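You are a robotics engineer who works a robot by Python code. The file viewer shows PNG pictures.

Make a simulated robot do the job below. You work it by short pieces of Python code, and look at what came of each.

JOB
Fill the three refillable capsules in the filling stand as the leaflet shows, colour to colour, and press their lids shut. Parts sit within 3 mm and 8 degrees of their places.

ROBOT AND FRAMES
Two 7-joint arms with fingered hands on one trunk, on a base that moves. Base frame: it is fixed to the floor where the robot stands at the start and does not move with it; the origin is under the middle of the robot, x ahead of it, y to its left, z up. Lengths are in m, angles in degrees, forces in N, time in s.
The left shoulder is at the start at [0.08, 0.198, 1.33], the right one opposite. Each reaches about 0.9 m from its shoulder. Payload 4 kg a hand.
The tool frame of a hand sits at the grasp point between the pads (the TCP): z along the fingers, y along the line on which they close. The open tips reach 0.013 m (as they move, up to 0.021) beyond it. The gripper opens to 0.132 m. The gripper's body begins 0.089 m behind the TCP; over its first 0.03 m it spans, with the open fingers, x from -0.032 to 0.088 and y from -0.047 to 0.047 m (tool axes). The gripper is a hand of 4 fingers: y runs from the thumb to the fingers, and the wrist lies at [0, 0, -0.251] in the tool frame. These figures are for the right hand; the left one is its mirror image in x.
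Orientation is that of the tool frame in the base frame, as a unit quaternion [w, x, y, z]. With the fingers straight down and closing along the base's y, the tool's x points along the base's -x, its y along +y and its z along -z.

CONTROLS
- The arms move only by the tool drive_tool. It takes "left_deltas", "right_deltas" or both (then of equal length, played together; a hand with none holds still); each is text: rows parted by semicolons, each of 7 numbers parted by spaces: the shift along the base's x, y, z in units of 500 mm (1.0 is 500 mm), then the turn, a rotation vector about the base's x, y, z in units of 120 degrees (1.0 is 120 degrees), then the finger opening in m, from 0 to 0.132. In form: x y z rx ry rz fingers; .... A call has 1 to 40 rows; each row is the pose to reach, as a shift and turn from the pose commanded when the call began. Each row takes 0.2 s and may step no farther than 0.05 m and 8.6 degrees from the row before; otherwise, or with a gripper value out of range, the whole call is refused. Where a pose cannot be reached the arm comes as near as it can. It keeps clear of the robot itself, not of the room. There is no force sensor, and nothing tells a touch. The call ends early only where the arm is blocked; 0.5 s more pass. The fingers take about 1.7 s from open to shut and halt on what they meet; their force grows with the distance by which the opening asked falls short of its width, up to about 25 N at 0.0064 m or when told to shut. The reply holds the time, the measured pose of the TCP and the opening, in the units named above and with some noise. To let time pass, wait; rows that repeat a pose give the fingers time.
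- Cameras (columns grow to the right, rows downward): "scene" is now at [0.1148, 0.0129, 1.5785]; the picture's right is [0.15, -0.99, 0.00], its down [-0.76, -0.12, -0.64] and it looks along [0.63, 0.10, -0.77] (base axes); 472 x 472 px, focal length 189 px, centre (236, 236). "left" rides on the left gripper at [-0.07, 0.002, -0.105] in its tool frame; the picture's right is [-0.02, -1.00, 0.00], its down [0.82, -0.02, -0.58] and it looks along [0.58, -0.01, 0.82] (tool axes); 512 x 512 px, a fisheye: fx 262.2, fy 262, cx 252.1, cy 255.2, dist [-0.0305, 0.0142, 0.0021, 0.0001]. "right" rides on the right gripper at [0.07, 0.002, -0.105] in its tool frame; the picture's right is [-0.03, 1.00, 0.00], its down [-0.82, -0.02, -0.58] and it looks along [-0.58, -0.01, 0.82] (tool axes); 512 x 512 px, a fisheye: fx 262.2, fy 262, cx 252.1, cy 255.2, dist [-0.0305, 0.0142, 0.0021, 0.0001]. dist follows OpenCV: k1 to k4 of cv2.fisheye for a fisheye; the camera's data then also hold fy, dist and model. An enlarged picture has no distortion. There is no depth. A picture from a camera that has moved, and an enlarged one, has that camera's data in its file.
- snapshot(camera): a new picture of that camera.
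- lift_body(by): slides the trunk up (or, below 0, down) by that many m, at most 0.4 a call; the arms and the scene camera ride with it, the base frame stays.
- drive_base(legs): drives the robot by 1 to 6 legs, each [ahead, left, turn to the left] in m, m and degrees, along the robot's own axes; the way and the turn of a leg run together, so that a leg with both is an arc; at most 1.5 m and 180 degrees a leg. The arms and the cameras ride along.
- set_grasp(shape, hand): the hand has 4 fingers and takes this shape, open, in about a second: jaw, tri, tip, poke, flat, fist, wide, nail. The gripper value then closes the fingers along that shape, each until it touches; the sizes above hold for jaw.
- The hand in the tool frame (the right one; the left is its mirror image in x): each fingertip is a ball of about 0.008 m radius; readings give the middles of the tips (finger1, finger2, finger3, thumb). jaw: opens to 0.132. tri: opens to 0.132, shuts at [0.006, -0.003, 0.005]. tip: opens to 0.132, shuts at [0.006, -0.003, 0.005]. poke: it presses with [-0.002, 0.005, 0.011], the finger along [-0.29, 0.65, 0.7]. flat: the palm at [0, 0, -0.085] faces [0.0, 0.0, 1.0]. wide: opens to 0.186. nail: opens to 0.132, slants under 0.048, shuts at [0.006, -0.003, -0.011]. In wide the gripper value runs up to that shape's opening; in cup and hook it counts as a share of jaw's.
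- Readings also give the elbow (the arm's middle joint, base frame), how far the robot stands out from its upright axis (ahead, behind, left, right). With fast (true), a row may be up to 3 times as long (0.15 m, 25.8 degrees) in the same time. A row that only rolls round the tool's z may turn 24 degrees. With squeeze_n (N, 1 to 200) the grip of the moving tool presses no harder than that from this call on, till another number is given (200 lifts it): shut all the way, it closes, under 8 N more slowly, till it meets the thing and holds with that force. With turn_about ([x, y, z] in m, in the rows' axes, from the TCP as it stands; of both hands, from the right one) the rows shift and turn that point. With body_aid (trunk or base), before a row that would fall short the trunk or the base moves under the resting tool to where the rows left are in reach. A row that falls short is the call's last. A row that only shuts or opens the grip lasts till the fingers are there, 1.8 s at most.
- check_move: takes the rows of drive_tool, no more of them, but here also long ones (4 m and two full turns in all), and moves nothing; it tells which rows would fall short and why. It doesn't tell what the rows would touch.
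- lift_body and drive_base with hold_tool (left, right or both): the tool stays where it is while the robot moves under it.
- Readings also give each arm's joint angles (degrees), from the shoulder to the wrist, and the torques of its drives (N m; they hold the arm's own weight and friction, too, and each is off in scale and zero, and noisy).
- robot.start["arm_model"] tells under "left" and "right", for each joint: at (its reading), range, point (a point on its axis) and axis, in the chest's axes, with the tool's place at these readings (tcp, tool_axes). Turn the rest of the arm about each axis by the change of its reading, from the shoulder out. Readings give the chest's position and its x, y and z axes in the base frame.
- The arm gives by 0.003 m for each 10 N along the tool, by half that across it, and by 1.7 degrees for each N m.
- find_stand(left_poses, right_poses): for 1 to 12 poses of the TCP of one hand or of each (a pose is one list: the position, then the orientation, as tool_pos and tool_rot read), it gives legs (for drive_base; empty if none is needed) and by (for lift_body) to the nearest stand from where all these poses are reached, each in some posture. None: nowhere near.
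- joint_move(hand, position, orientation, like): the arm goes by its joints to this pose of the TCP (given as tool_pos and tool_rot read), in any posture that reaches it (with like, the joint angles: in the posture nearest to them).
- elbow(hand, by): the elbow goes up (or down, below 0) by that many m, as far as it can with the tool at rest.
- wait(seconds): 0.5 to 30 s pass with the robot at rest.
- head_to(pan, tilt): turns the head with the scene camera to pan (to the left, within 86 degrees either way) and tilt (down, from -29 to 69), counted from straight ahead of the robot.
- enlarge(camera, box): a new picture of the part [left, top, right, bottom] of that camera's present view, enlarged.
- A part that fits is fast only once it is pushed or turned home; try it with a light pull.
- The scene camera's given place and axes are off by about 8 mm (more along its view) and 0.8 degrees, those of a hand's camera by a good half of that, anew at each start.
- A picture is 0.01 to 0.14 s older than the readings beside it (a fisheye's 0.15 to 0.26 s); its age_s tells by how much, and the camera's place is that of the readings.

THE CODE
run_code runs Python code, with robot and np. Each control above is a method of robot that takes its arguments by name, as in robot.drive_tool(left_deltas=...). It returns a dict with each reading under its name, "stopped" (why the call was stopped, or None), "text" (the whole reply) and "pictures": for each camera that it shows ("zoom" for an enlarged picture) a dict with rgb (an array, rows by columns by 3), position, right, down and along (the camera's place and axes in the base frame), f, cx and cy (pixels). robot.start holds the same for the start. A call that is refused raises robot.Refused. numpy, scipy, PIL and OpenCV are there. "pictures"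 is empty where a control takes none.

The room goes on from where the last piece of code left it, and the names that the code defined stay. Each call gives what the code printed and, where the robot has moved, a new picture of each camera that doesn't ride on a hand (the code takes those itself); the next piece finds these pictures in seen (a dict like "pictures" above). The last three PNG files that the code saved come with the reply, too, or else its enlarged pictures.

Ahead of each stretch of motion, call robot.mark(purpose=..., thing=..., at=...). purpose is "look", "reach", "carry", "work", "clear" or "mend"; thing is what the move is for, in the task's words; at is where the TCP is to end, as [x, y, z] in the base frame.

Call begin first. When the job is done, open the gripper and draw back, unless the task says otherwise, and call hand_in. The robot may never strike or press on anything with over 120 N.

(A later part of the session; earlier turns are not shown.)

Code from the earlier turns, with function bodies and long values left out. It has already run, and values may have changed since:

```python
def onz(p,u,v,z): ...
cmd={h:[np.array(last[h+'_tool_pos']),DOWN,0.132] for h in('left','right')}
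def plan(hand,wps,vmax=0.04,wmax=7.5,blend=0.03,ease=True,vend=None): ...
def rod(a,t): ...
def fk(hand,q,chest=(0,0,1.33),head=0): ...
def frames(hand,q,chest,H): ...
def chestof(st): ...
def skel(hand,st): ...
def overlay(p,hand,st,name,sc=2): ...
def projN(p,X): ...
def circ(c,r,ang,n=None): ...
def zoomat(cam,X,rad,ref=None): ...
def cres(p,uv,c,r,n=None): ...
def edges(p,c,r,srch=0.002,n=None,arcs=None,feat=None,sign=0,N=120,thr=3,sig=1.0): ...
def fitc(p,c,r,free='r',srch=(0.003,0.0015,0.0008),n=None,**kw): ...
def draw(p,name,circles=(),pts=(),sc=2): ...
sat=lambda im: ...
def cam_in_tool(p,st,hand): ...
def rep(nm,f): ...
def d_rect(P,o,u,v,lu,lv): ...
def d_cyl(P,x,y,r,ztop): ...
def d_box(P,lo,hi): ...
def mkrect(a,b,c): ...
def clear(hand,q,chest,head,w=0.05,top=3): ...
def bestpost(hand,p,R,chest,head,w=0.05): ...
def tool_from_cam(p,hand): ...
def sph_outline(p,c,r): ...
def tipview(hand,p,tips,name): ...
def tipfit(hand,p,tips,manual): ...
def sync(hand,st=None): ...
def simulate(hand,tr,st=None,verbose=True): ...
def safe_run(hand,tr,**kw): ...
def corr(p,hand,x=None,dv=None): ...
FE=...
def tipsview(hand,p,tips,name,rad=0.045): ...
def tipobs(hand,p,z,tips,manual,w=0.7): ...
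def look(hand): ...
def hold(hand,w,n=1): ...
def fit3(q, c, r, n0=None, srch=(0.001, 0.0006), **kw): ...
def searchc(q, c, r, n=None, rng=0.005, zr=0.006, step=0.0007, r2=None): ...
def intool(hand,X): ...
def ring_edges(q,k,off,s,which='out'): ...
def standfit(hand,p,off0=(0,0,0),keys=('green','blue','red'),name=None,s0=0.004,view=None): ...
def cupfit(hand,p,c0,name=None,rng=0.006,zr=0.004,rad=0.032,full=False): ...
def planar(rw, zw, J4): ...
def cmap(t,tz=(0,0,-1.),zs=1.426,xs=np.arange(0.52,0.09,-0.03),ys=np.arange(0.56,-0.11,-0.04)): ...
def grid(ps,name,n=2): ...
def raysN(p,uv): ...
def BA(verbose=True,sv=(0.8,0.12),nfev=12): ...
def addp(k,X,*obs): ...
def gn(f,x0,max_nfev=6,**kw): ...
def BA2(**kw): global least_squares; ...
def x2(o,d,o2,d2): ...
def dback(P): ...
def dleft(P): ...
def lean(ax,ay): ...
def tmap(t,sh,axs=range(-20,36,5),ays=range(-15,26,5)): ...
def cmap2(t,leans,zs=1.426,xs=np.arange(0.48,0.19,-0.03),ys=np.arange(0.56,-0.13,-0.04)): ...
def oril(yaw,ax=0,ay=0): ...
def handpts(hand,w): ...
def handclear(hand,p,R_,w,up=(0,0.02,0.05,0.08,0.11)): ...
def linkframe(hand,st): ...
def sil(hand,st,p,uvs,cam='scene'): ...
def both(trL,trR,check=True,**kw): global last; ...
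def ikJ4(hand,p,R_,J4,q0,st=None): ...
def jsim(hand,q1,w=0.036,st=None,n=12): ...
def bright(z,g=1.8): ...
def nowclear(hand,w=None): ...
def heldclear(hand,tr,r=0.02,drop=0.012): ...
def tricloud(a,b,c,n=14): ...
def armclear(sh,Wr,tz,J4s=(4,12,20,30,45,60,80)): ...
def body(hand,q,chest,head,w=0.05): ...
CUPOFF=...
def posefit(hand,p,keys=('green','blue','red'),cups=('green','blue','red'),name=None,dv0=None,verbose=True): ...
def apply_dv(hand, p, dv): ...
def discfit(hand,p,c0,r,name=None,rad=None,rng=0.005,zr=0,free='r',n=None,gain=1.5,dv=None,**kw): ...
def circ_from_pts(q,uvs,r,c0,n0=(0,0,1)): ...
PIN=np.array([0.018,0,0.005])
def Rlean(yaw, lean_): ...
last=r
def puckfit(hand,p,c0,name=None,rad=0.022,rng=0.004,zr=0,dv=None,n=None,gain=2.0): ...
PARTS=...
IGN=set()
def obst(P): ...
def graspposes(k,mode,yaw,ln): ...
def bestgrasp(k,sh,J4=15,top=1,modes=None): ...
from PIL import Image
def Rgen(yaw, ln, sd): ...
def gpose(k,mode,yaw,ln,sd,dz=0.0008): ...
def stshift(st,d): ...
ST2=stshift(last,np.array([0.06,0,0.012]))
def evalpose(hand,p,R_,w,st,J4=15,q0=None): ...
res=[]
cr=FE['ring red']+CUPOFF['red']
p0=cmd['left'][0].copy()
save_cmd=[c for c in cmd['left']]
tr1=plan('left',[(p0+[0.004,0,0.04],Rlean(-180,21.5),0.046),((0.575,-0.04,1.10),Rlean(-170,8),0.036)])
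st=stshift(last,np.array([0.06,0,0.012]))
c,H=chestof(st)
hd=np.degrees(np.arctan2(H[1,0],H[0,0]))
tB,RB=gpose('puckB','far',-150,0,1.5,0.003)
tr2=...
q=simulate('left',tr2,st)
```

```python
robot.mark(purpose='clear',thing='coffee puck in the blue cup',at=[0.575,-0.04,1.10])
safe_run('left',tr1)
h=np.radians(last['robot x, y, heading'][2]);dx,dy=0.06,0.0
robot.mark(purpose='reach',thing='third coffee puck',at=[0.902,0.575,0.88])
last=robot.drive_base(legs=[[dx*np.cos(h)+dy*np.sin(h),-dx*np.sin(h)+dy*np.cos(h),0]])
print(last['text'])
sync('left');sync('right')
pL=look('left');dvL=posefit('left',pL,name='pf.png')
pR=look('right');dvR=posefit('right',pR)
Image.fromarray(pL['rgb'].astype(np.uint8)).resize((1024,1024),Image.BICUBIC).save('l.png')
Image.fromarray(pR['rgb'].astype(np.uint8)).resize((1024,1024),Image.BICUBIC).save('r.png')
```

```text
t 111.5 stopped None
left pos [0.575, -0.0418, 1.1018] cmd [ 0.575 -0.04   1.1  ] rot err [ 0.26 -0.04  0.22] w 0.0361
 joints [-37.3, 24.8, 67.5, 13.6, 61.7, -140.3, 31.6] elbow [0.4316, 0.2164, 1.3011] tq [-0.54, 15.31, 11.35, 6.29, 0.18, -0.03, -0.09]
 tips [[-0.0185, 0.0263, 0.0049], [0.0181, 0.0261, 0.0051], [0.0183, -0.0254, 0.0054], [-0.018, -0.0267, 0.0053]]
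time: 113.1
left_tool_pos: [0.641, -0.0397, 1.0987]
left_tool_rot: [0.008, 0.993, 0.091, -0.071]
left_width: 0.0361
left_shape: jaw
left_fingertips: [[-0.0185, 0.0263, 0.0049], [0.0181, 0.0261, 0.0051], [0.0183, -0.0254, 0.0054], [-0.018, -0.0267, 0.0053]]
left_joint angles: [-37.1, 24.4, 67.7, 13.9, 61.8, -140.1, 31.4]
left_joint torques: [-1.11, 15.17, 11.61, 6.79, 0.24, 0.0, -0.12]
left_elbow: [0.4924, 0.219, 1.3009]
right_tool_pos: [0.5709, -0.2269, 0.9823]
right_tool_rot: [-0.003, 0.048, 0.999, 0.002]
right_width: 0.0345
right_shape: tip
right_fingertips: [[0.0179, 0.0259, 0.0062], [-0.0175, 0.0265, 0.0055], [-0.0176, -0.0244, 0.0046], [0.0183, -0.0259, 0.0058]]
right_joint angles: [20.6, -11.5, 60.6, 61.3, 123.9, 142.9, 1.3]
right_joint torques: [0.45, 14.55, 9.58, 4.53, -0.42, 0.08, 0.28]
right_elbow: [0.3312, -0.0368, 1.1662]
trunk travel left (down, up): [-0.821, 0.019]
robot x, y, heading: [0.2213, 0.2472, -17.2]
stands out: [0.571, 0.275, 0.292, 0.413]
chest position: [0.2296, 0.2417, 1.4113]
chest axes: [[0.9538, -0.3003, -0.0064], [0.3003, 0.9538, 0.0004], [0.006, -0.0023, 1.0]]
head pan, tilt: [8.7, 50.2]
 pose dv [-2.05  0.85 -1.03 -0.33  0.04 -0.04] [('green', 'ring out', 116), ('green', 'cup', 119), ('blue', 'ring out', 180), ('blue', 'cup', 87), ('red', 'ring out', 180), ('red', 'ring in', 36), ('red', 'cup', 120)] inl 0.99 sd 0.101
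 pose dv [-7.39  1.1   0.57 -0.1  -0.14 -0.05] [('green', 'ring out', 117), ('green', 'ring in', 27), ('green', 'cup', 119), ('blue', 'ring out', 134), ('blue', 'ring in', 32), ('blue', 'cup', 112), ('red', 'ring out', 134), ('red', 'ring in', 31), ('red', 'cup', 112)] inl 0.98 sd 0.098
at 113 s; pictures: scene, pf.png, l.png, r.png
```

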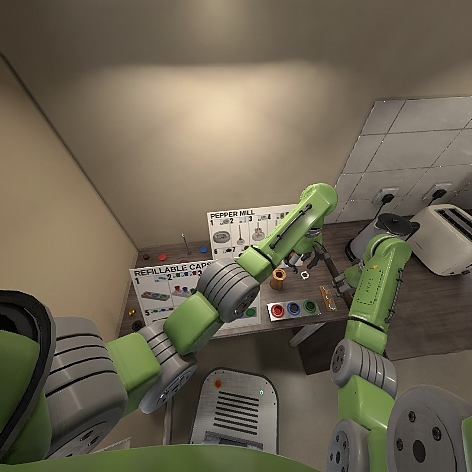

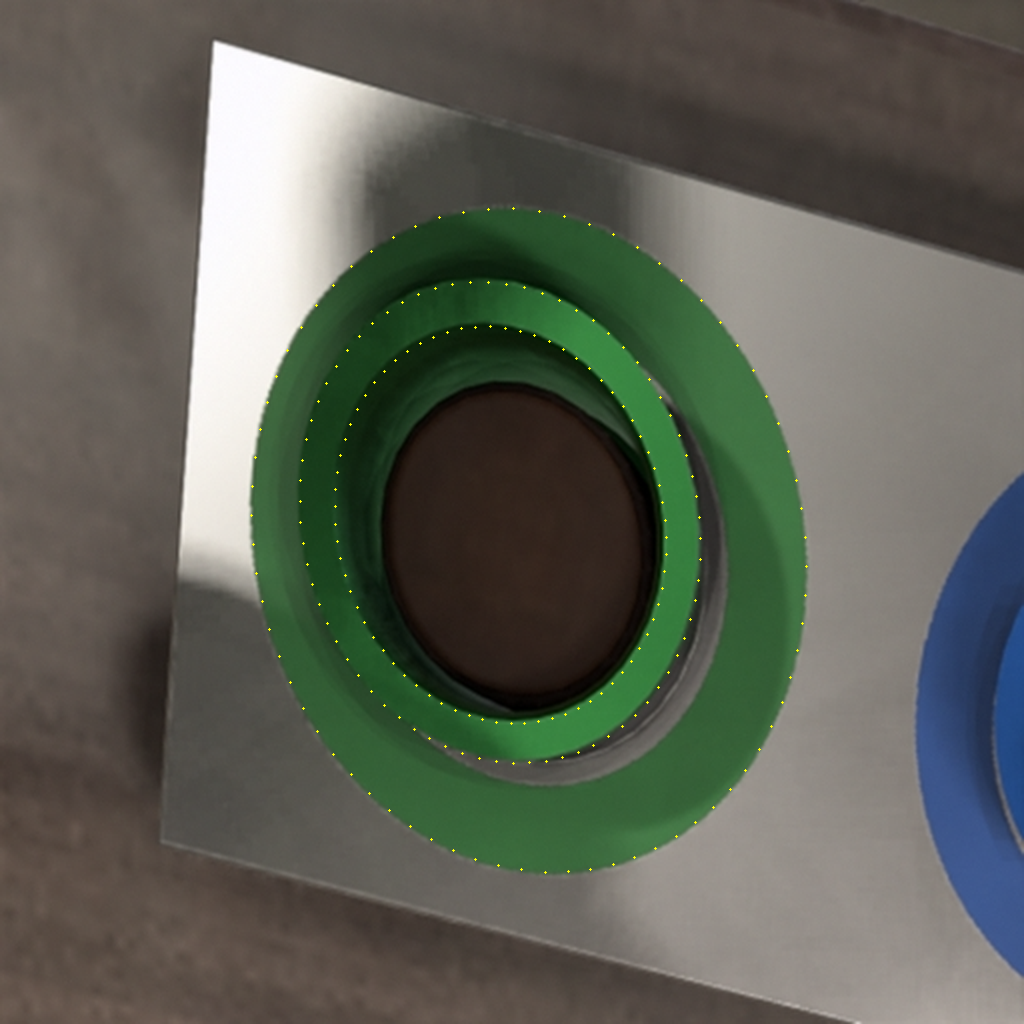

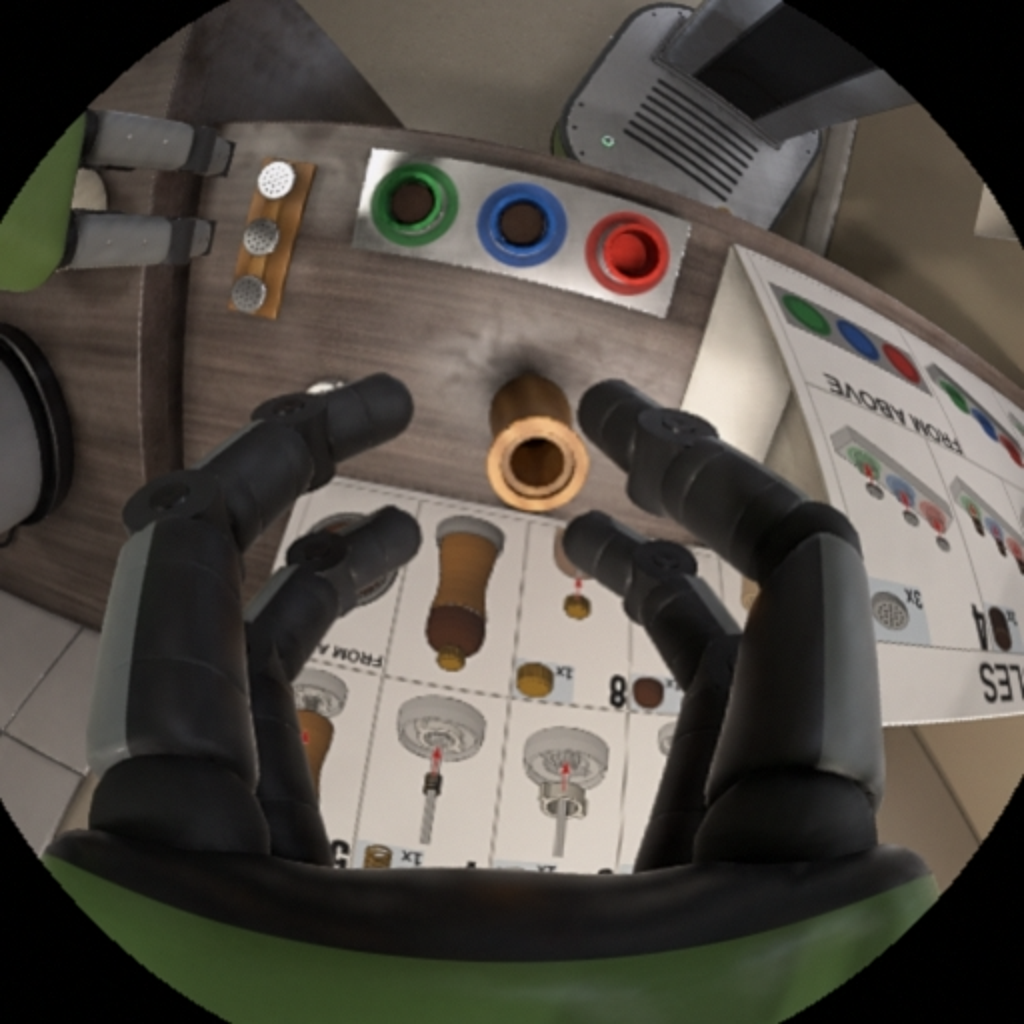

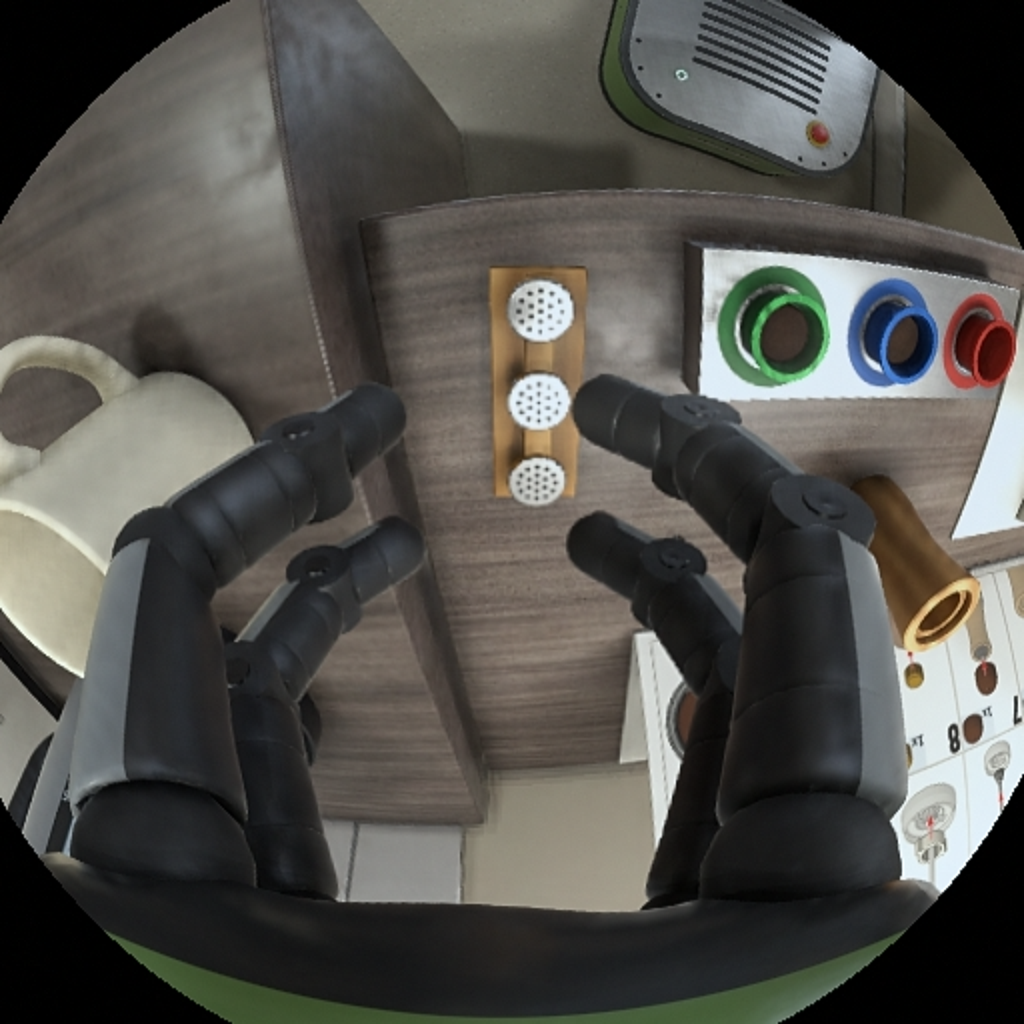

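```python
apply_dv('left',pL,dvL)
tr2=plan('left',[((0.785,0.03,1.125),Rlean(-165,0),0.034),((0.80,0.33,1.105),Rlean(-155,-3),0.034),((0.845,0.515,1.04),RB,0.034),(tB+[-0.012,-0.016,0.105],RB,0.034)],blend=0.07)
q=simulate('left',tr2,verbose=False);print(q.round(0))
safe_run('left',tr2)
nowclear('left')
pL=look('left')
Image.fromarray(pL['rgb'].astype(np.uint8)).resize((1024,1024),Image.BICUBIC).save('l.png')
```

```text
worst (0.024, 'lwall', 'finger', 20)
[  33.   27.   38.   35.   42. -124.  -33.]
t 118.4 stopped None
left pos [0.8899, 0.5574, 0.9863] cmd [0.89   0.5594 0.985 ] rot err [ 0.58 -0.24 -0.1 ] w 0.0345
 joints [32.3, 26.0, 43.3, 28.7, 39.7, -121.2, -33.6] elbow [0.5925, 0.4727, 1.2335] tq [-0.42, 15.47, 11.76, 6.59, -0.05, -0.05, -0.07]
 tips [[-0.0177, 0.025, 0.0048], [0.0188, 0.0249, 0.0051], [0.0172, -0.026, 0.0053], [-0.0176, -0.0251, 0.0051]]
 clear now [(0.027, 'lwall', 'finger'), (0.034, 'leaf', 'elbow'), (0.04, 'back', 'finger')] trunk [-0.821, 0.019]
at 118 s; pictures: scene, l.png
```

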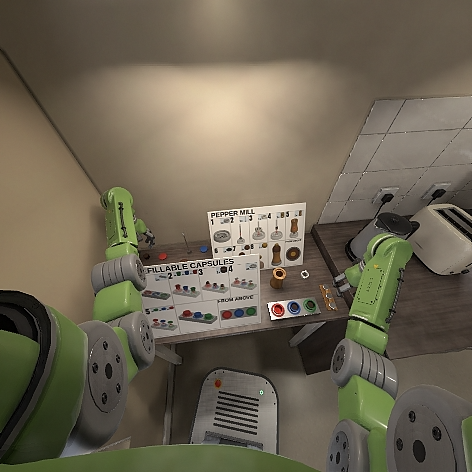

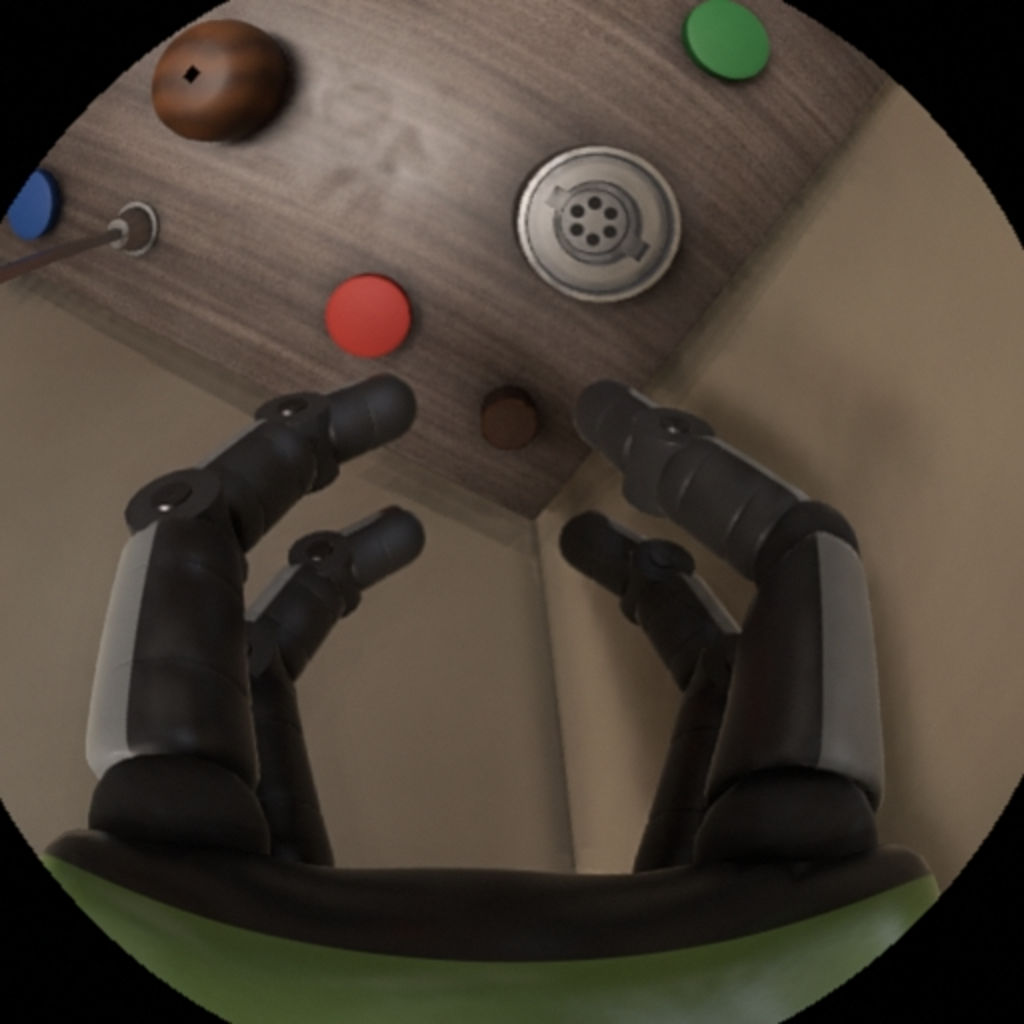

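```python
cB=puckfit('left',pL,np.array([0.9175,0.5845,0.878]),name='a.png',rng=0.008,gain=3.0)
g,q=discfit('left',pL,np.array([0.907,0.5064,0.872]),0.0186,name='b.png',rng=0.008)
g2,q2=discfit('left',pL,np.array([0.7165,0.5665,0.872]),0.0186,name='c.png',rng=0.01)
qc=corr(pL,'left')
for nm,uv in [('corner',(534/2,520/2)),('wallL',(888/2,88/2)),('wallL2',(700/2,325/2)),('back',(30/2,288/2)),('back2',(370/2,460/2))]:
    print(nm,onz(qc,*uv,0.8605) if False else '',end=' ')
    try: print(onz(qc,uv,0.8605))
    except Exception as e: print(onz(qc,uv[0],uv[1],0.8605))
print(cmd['left'][0])
```

```text
puck [0.9169 0.5854 0.878 ] score 1.99
 disc [0.9045 0.5075 0.872 ] r 0.01838 115 sd 0.059
 disc [0.7161 0.5661 0.872 ] r 0.01847 120 sd 0.043
corner  [0.966  0.632  0.8605]
wallL  [0.6613 0.6434 0.8605]
wallL2  [0.8314 0.6379 0.8605]
back  [0.9695 0.3092 0.8605]
back2  [0.9756 0.5391 0.8605]
[0.8881 0.5579 0.9872]
at 118 s; pictures: a.png, b.png, c.png
```

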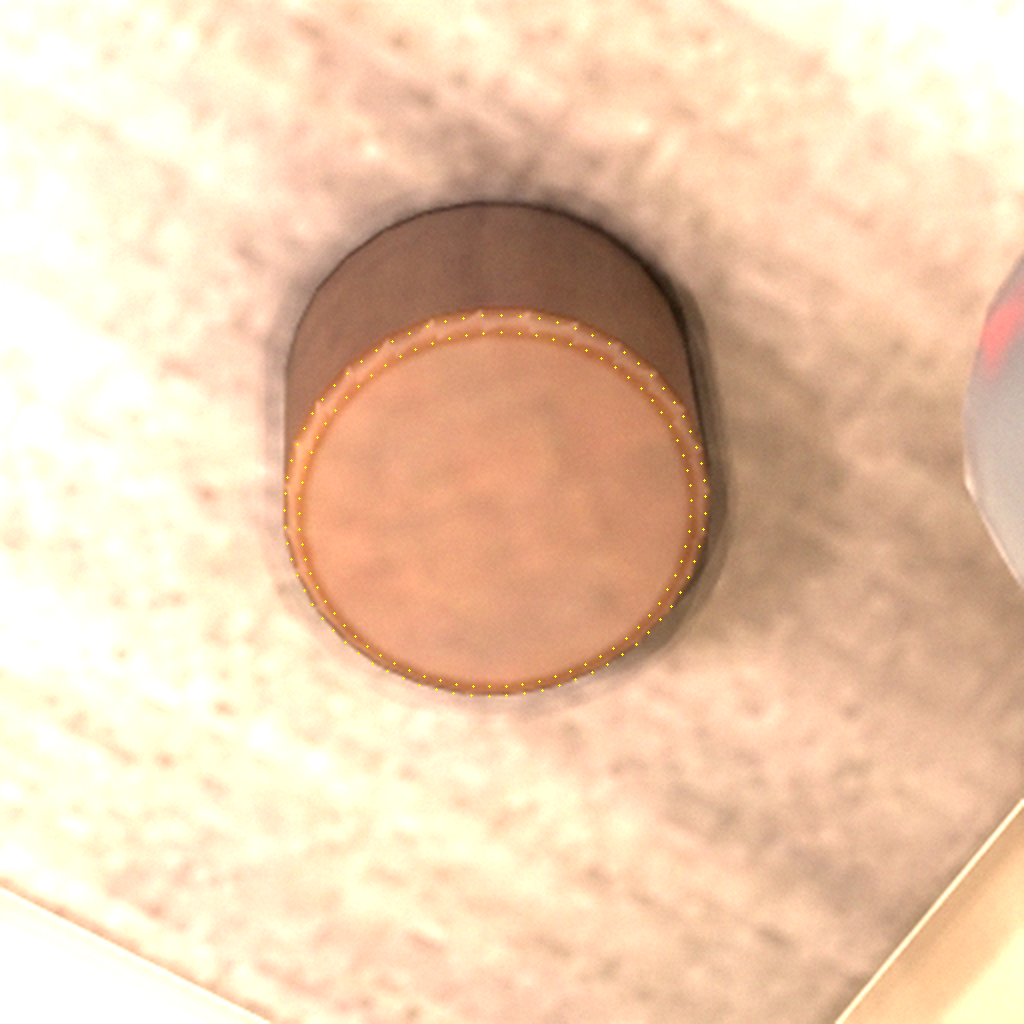

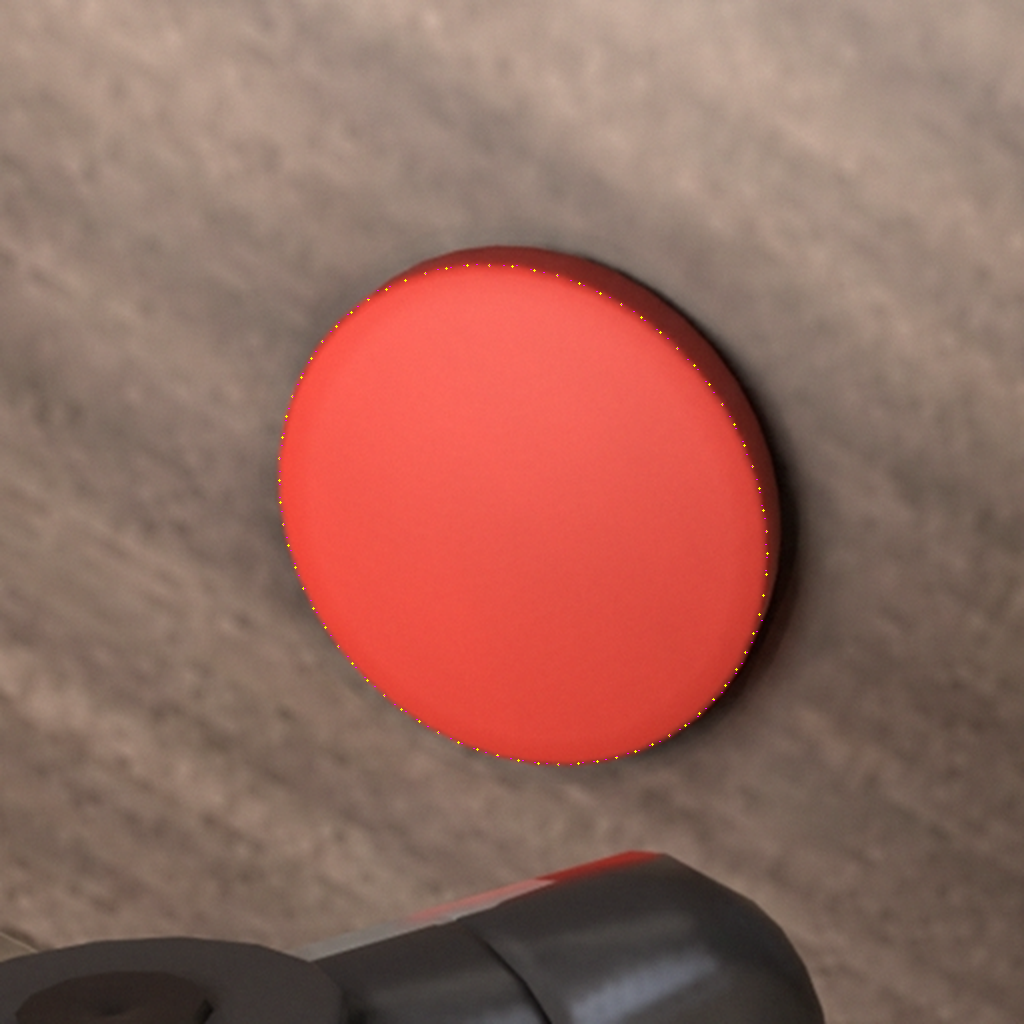

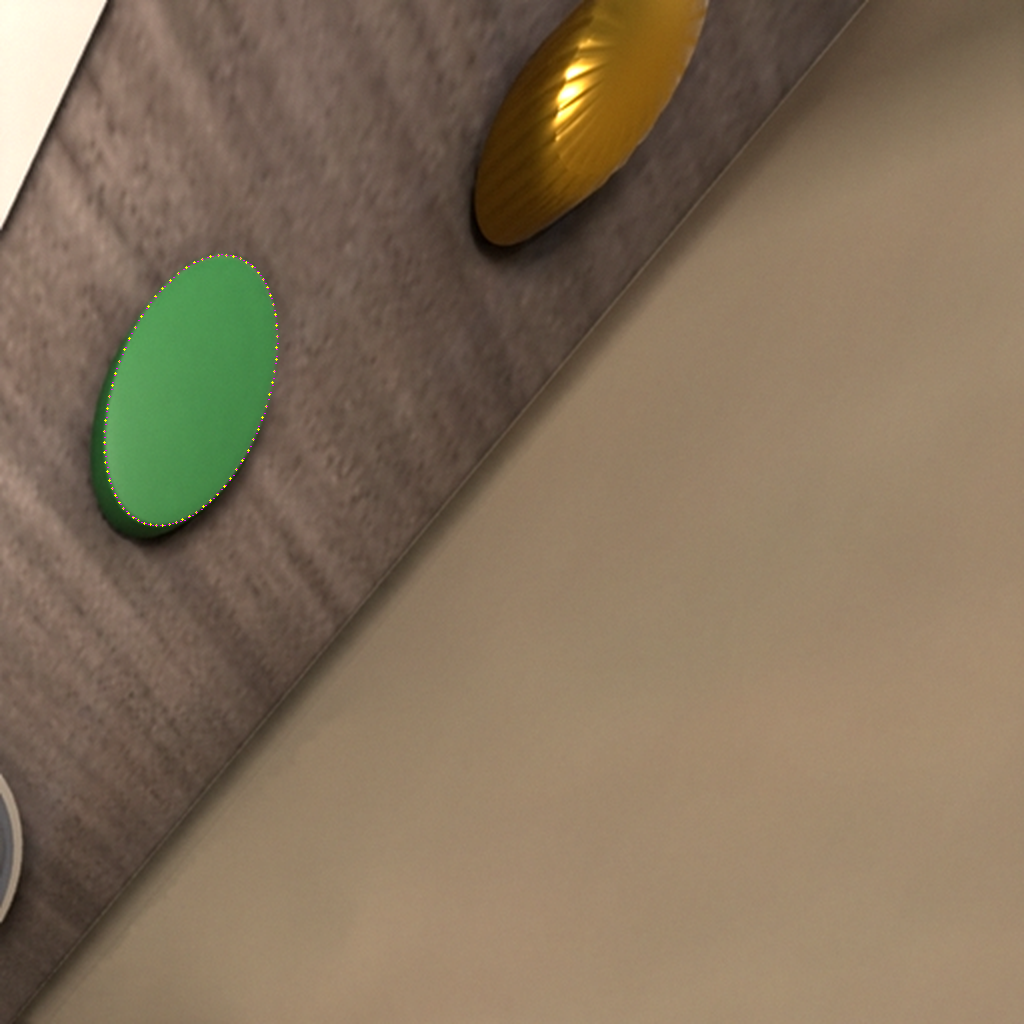

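```python
PARTS['puckB']=(cB[0],cB[1],0.013,0.878);PARTS['lid red']=(0.9055,0.507,0.0187,0.872)
tB,RB=gpose('puckB','far',-150,0,1.5,0.003);print(tB)
tr=plan('left',[(tB+[-0.002,-0.004,0.05],RB,0.034),(tB+[0,0,0.025],RB,0.034),(tB,RB,0.034)],vmax=0.03)
simulate('left',tr)
for dz in (0,0.016):
  for J4 in(8,15):
    st=stshift(last,np.array([0,0,dz]));q,e=ikJ4('left',cmd['left'][0],cmd['left'][1],J4,np.array(last['left_joint angles']),st);st['left_joint angles']=q
    c,H=chestof(st);hd=np.degrees(np.arctan2(H[1,0],H[0,0]))
    print(dz,J4,q.round(0),'elbow',fk('left',q,c,hd)[2][3]);print(simulate('left',tr,st,verbose=False).round(0), evalpose('left',tB,RB,0.034,st,J4)[2])
```

```text
[0.9014 0.5763 0.88  ]
0 [0.8905 0.5609 0.9751] [  33.   28.   40.   28.   38. -118.  -35.] 0.0 0.0 [(0.023, 'lwall', 'finger'), (0.03, 'leaf', 'elbow')]
1 [0.8952 0.567  0.9509] [  33.   31.   34.   27.   35. -113.  -39.] 0.0 0.0 [(0.017, 'lwall', 'finger'), (0.021, 'leaf', 'elbow')]
2 [0.8995 0.5727 0.9266] [  34.   36.   26.   25.   32. -106.  -42.] 0.0 0.0 [(0.011, 'lwall', 'finger'), (0.014, 'leaf', 'elbow')]
3 [0.9012 0.576  0.9016] [  34.   40.   19.   23.   29. -100.  -45.] 0.0 0.0 [(0.007, 'leaf', 'elbow'), (0.007, 'lwall', 'finger')]
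4 [0.9014 0.5763 0.8863] [ 34.  43.  14.  22.  27. -96. -47.] 0.0 0.0 [(0.004, 'leaf', 'elbow'), (0.007, 'lwall', 'finger')]
5 [0.9014 0.5763 0.88  ] [ 34.  45.  12.  21.  27. -94. -48.] 0.0 0.0 [(0.003, 'leaf', 'elbow'), (0.007, 'lwall', 'finger')]
worst (0.003, 'leaf', 'elbow', 5)
0 8 [  32.   26.   56.    8.   34. -110.  -39.] elbow [0.5951 0.4715 1.2721]
worst (0.007, 'lwall', 'finger', 3)
[ 34.  46.  18.  11.  25. -89. -50.] [(0.007, 'lwall', 'finger'), (0.01, 'lid red', 'tip'), (0.012, 'mbase', 'tip'), (0.022, 'leaf', 'elbow')]
0 15 [  32.   26.   52.   15.   35. -114.  -38.] elbow [0.5939 0.4712 1.2582]
worst (0.007, 'lwall', 'finger', 3)
[ 34.  45.  16.  14.  25. -91. -49.] [(0.007, 'lwall', 'finger'), (0.01, 'lid red', 'tip'), (0.011, 'leaf', 'elbow'), (0.012, 'mbase', 'tip')]
0.016 8 [  32.   27.   54.    8.   32. -107.  -41.] elbow [0.5964 0.4718 1.2827]
worst (0.007, 'lwall', 'finger', 3)
[ 34.  51.   8.  12.  23. -85. -51.] [(0.007, 'lwall', 'finger'), (0.01, 'lid red', 'tip'), (0.012, 'mbase', 'tip'), (0.027, 'back', 'wrist')]
0.016 15 [  32.   26.   50.   15.   34. -111.  -39.] elbow [0.5948 0.4714 1.2687]
worst (0.007, 'lwall', 'finger', 3)
[ 34.  51.   7.  14.  23. -86. -51.] [(0.007, 'lwall', 'finger'), (0.01, 'lid red', 'tip'), (0.012, 'mbase', 'tip'), (0.024, 'leaf', 'elbow')]
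at 118 s; pictures: none, as the robot has not moved
```

```python
keep=[c for c in cmd['left']]
last=robot.elbow(hand='left',by=0.04);print(last['left_joint angles'],last['left_elbow'],last['left_tool_pos'])
pL=look('left');cB=puckfit('left',pL,cB,rng=0.004)
PARTS['puckB']=(cB[0],cB[1],0.013,0.878);tB,RB=gpose('puckB','far',-150,0,1.5,0.003)
tr=plan('left',[(tB+[-0.002,-0.004,0.05],RB,0.034),(tB+[0,-0.0005,0.02],RB,0.034)],vmax=0.03)
simulate('left',tr,verbose=False)
safe_run('left',tr);nowclear('left')
pL=look('left');cB=puckfit('left',pL,cB,name='a.png',rng=0.004,zr=0.003,gain=3)
print('puck in tool',intool('left',cB))
Image.fromarray(pL['rgb'].astype(np.uint8)).resize((1024,1024),Image.BICUBIC).save('l.png')
```

```text
[32.3, 26.1, 48.6, 16.5, 34.3, -111.1, -38.8] [0.5944, 0.4723, 1.2654] [0.89, 0.5586, 0.9866]
 puck [0.917  0.5865 0.878 ] score 1.99
worst (0.006, 'lwall', 'finger', 3)
t 120.8 stopped None
left pos [0.9021, 0.5765, 0.8983] cmd [0.9015 0.5769 0.9   ] rot err [-0.34  0.1  -0.09] w 0.0345
 joints [34.1, 43.6, 19.7, 13.2, 26.2, -91.8, -49.2] elbow [0.6261, 0.4892, 1.2575] tq [-0.68, 16.84, 11.28, 6.45, -0.12, -0.01, -0.07]
 tips [[-0.0177, 0.025, 0.0048], [0.0188, 0.0249, 0.0051], [0.0172, -0.026, 0.0053], [-0.0176, -0.0251, 0.0051]]
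 clear now [(0.006, 'lwall', 'finger'), (0.015, 'mbase', 'tip'), (0.021, 'lid red', 'tip')] trunk [-0.838, 0.002]
 puck [0.9171 0.5868 0.876 ] score 1.86
puck in tool [ 0.0185 -0.0001  0.0215]
at 121 s; pictures: scene, a.png, l.png
```

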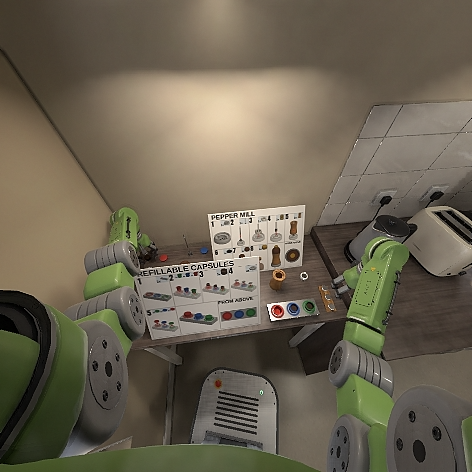

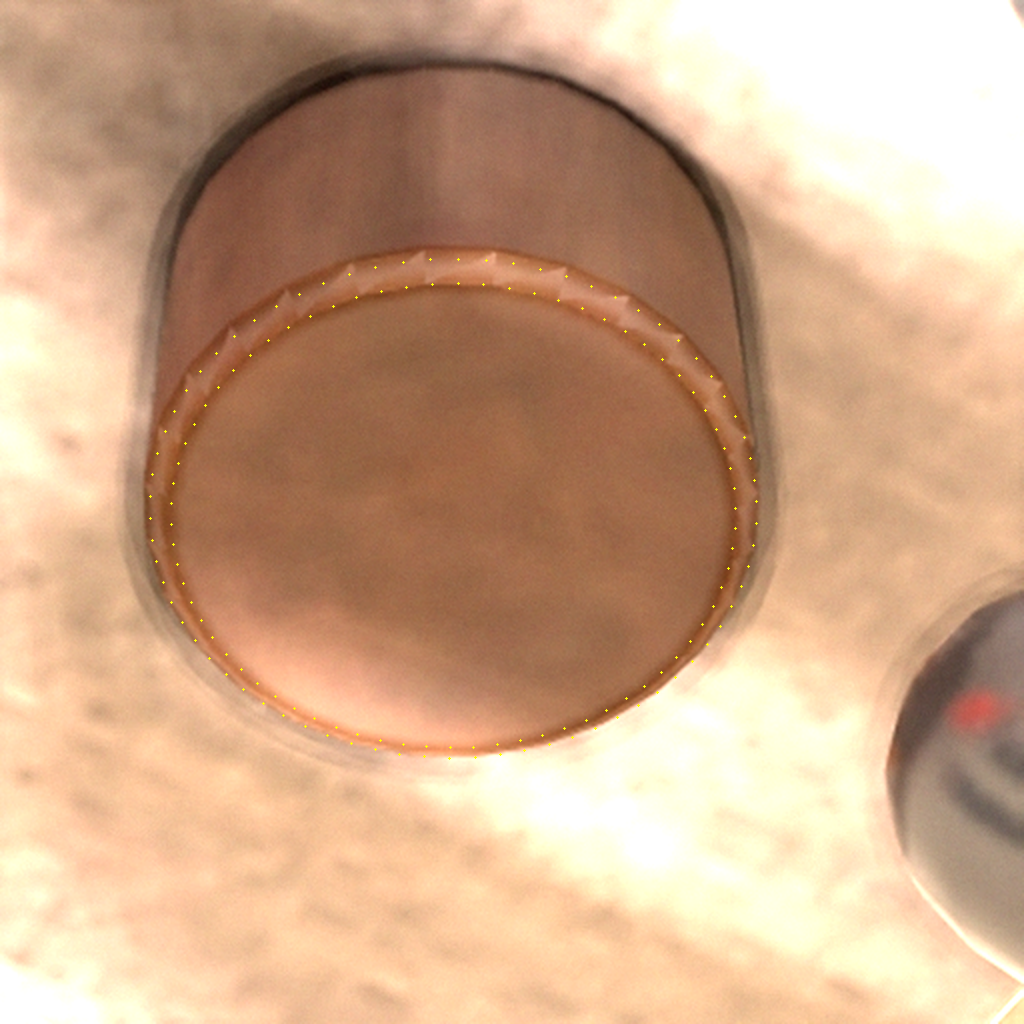

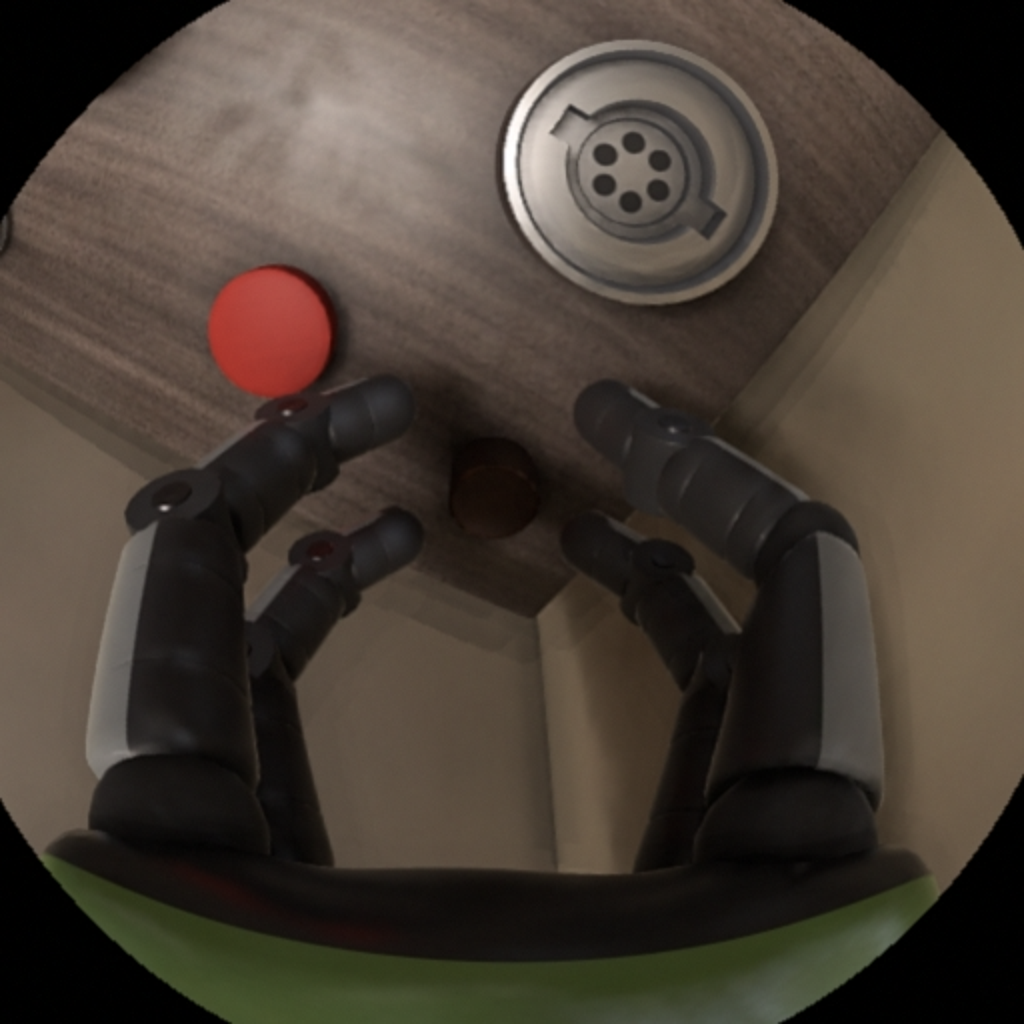

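```python
p0=cmd['left'][0].copy();R0=cmd['left'][1]
t=p0+R0.apply([0.0004,0,0.019])
tr=plan('left',[(t,RB,0.034)],vmax=0.012)
safe_run('left',tr+[(t,RB,0.018)],squeeze_n=6);nowclear('left')
pL=look('left');c=puckfit('left',pL,cB+[0,0,0.001],name='a.png',rng=0.003,zr=0.003,gain=3);print(intool('left',c))
Image.fromarray(pL['rgb'].astype(np.uint8)).resize((1024,1024),Image.BICUBIC).save('l.png')
```

```text
t 123.7 stopped None
left pos [0.9033, 0.5783, 0.8808] cmd [0.9015 0.5777 0.8785] rot err [ 0.3  -0.09  0.49] w 0.0173
 joints [34.0, 47.5, 12.6, 13.7, 24.2, -88.1, -49.8] elbow [0.6311, 0.492, 1.2515] tq [-0.14, 17.34, 10.53, 5.79, -0.08, -0.03, -0.14]
 tips [[-0.0178, 0.0173, 0.0052], [0.0183, 0.0186, 0.0064], [0.0177, -0.0191, 0.0057], [-0.0191, -0.0172, 0.0048]]
 clear now [(0.008, 'lwall', 'finger'), (0.014, 'mbase', 'finger'), (0.017, 'lid red', 'finger')] trunk [-0.832, 0.008]
 puck [0.9171 0.5859 0.8761] score 1.87
[ 0.0166 -0.0001  0.0039]
at 124 s; pictures: scene, a.png, l.png
```

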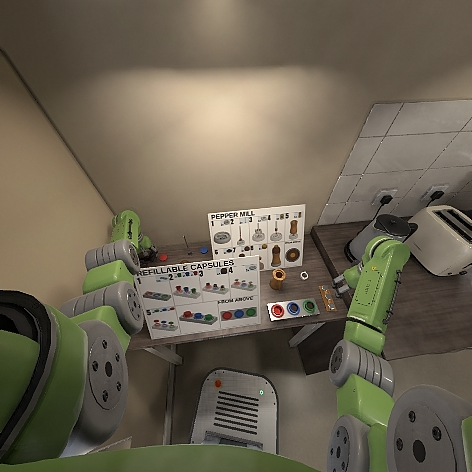

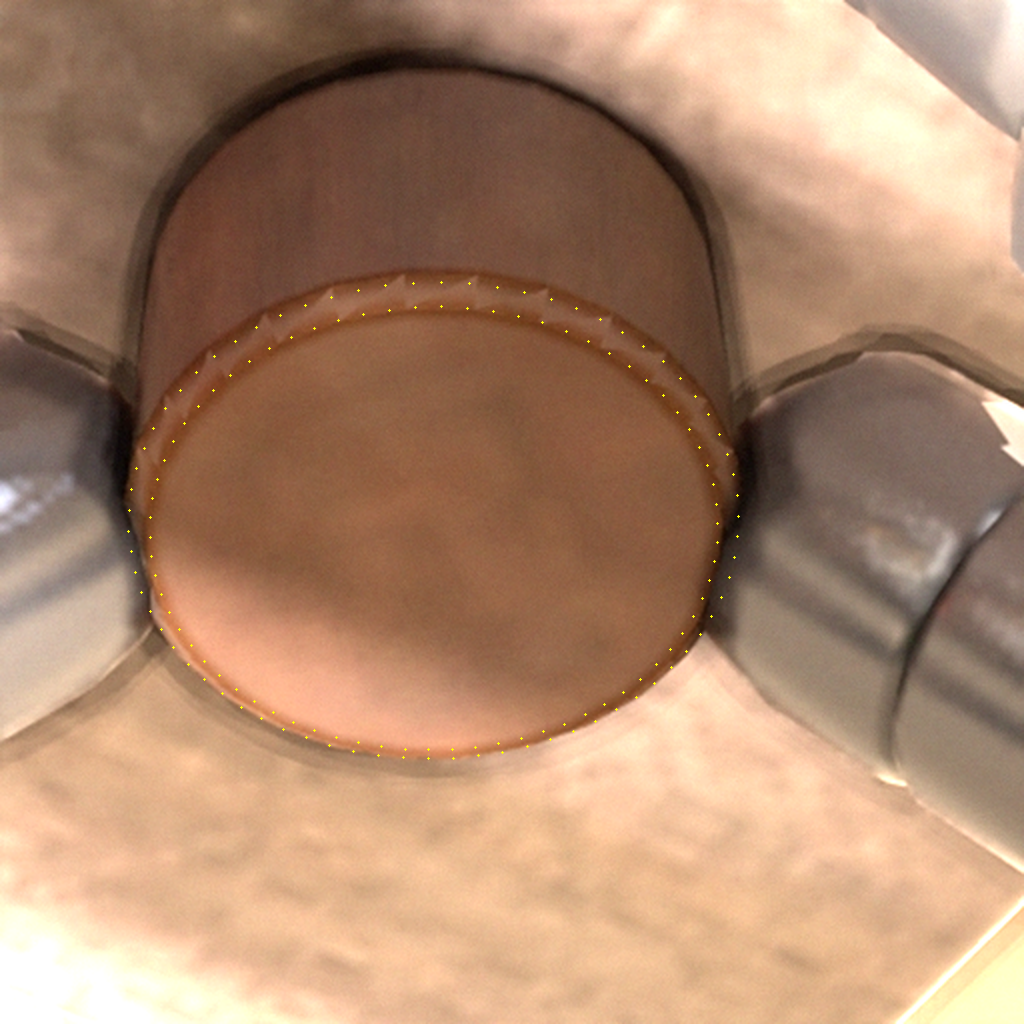

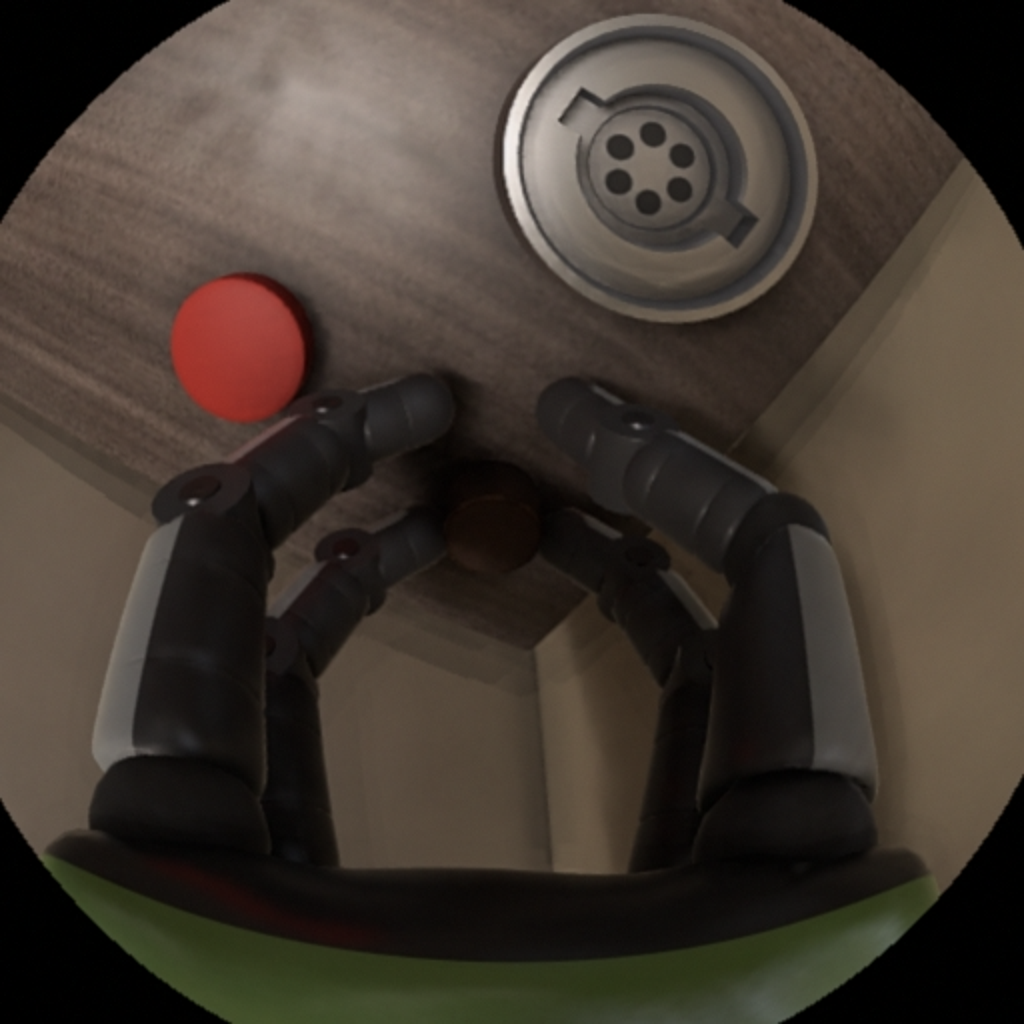

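```python
cin=intool('left',c)
robot.mark(purpose='carry',thing='third coffee puck to the red cup',at=[0.548,0.015,0.918])
p0=cmd['left'][0].copy()
tr=plan('left',[(p0+[0,-0.001,0.012],RB,0.018),(p0+[-0.002,-0.005,0.04],RB,0.018)],vmax=0.015)
safe_run('left',tr);nowclear('left')
pL=look('left');c=puckfit('left',pL,cmd['left'][0]+cmd['left'][1].apply(cin),name='a.png',rng=0.003,zr=0.003,gain=3);print(intool('left',c),cin)
del PARTS['puckB'];IGN.clear()
pR=look('right');dvR=posefit('right',pR,dv0=dvR)
for k in range(3):
    g,q=discfit('right',pR,FE['sieve%d'%k],0.013,name='s%d.png'%k if k==0 else None,dv=dvR,rad=0.04 if k==0 else None,gain=1.0)
print(cmd['right'])
```

```text
t 125.0 stopped None
left pos [0.8991, 0.5723, 0.9224] cmd [0.9009 0.5724 0.92  ] rot err [-0.2   0.02 -0.2 ] w 0.0178
 joints [33.8, 36.4, 29.4, 17.4, 29.8, -100.5, -45.2] elbow [0.6127, 0.4845, 1.2465] tq [-0.2, 16.89, 11.43, 6.22, -0.04, -0.02, -0.13]
 tips [[-0.0178, 0.0173, 0.0052], [0.0177, 0.0189, 0.005], [0.0175, -0.0186, 0.0065], [-0.0191, -0.0172, 0.0048]]
 clear now [(0.013, 'lwall', 'finger'), (0.024, 'leaf', 'elbow'), (0.029, 'mbase', 'tip')] trunk [-0.832, 0.008]
 puck [0.913  0.581  0.9186] score 1.83
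[0.0165 0.0002 0.0036] [ 0.0166 -0.0001  0.0039]
 pose dv [-0.95  0.6   0.04 -0.05  0.14 -0.02] [('green', 'ring out', 144), ('green', 'ring in', 30), ('green', 'cup', 120), ('blue', 'ring out', 134), ('blue', 'ring in', 28), ('blue', 'cup', 118), ('red', 'ring out', 131), ('red', 'ring in', 31), ('red', 'cup', 115)] inl 0.99 sd 0.093
 disc [ 0.5509 -0.2048  0.8778] r 0.01268 97 sd 0.105
 disc [ 0.5907 -0.2093  0.8779] r 0.01240 113 sd 0.093
 disc [ 0.6302 -0.214   0.878 ] r 0.01267 112 sd 0.104
[array([ 0.5673, -0.223 ,  0.9855]), Rotation.from_matrix(array([[-0.9952,  0.0975, -0.0002],
                            [ 0.0975,  0.9952, -0.0006],
                            [ 0.0001, -0.0006, -1.    ]])), 0.036]
at 125 s; pictures: scene, a.png, s0.png
```

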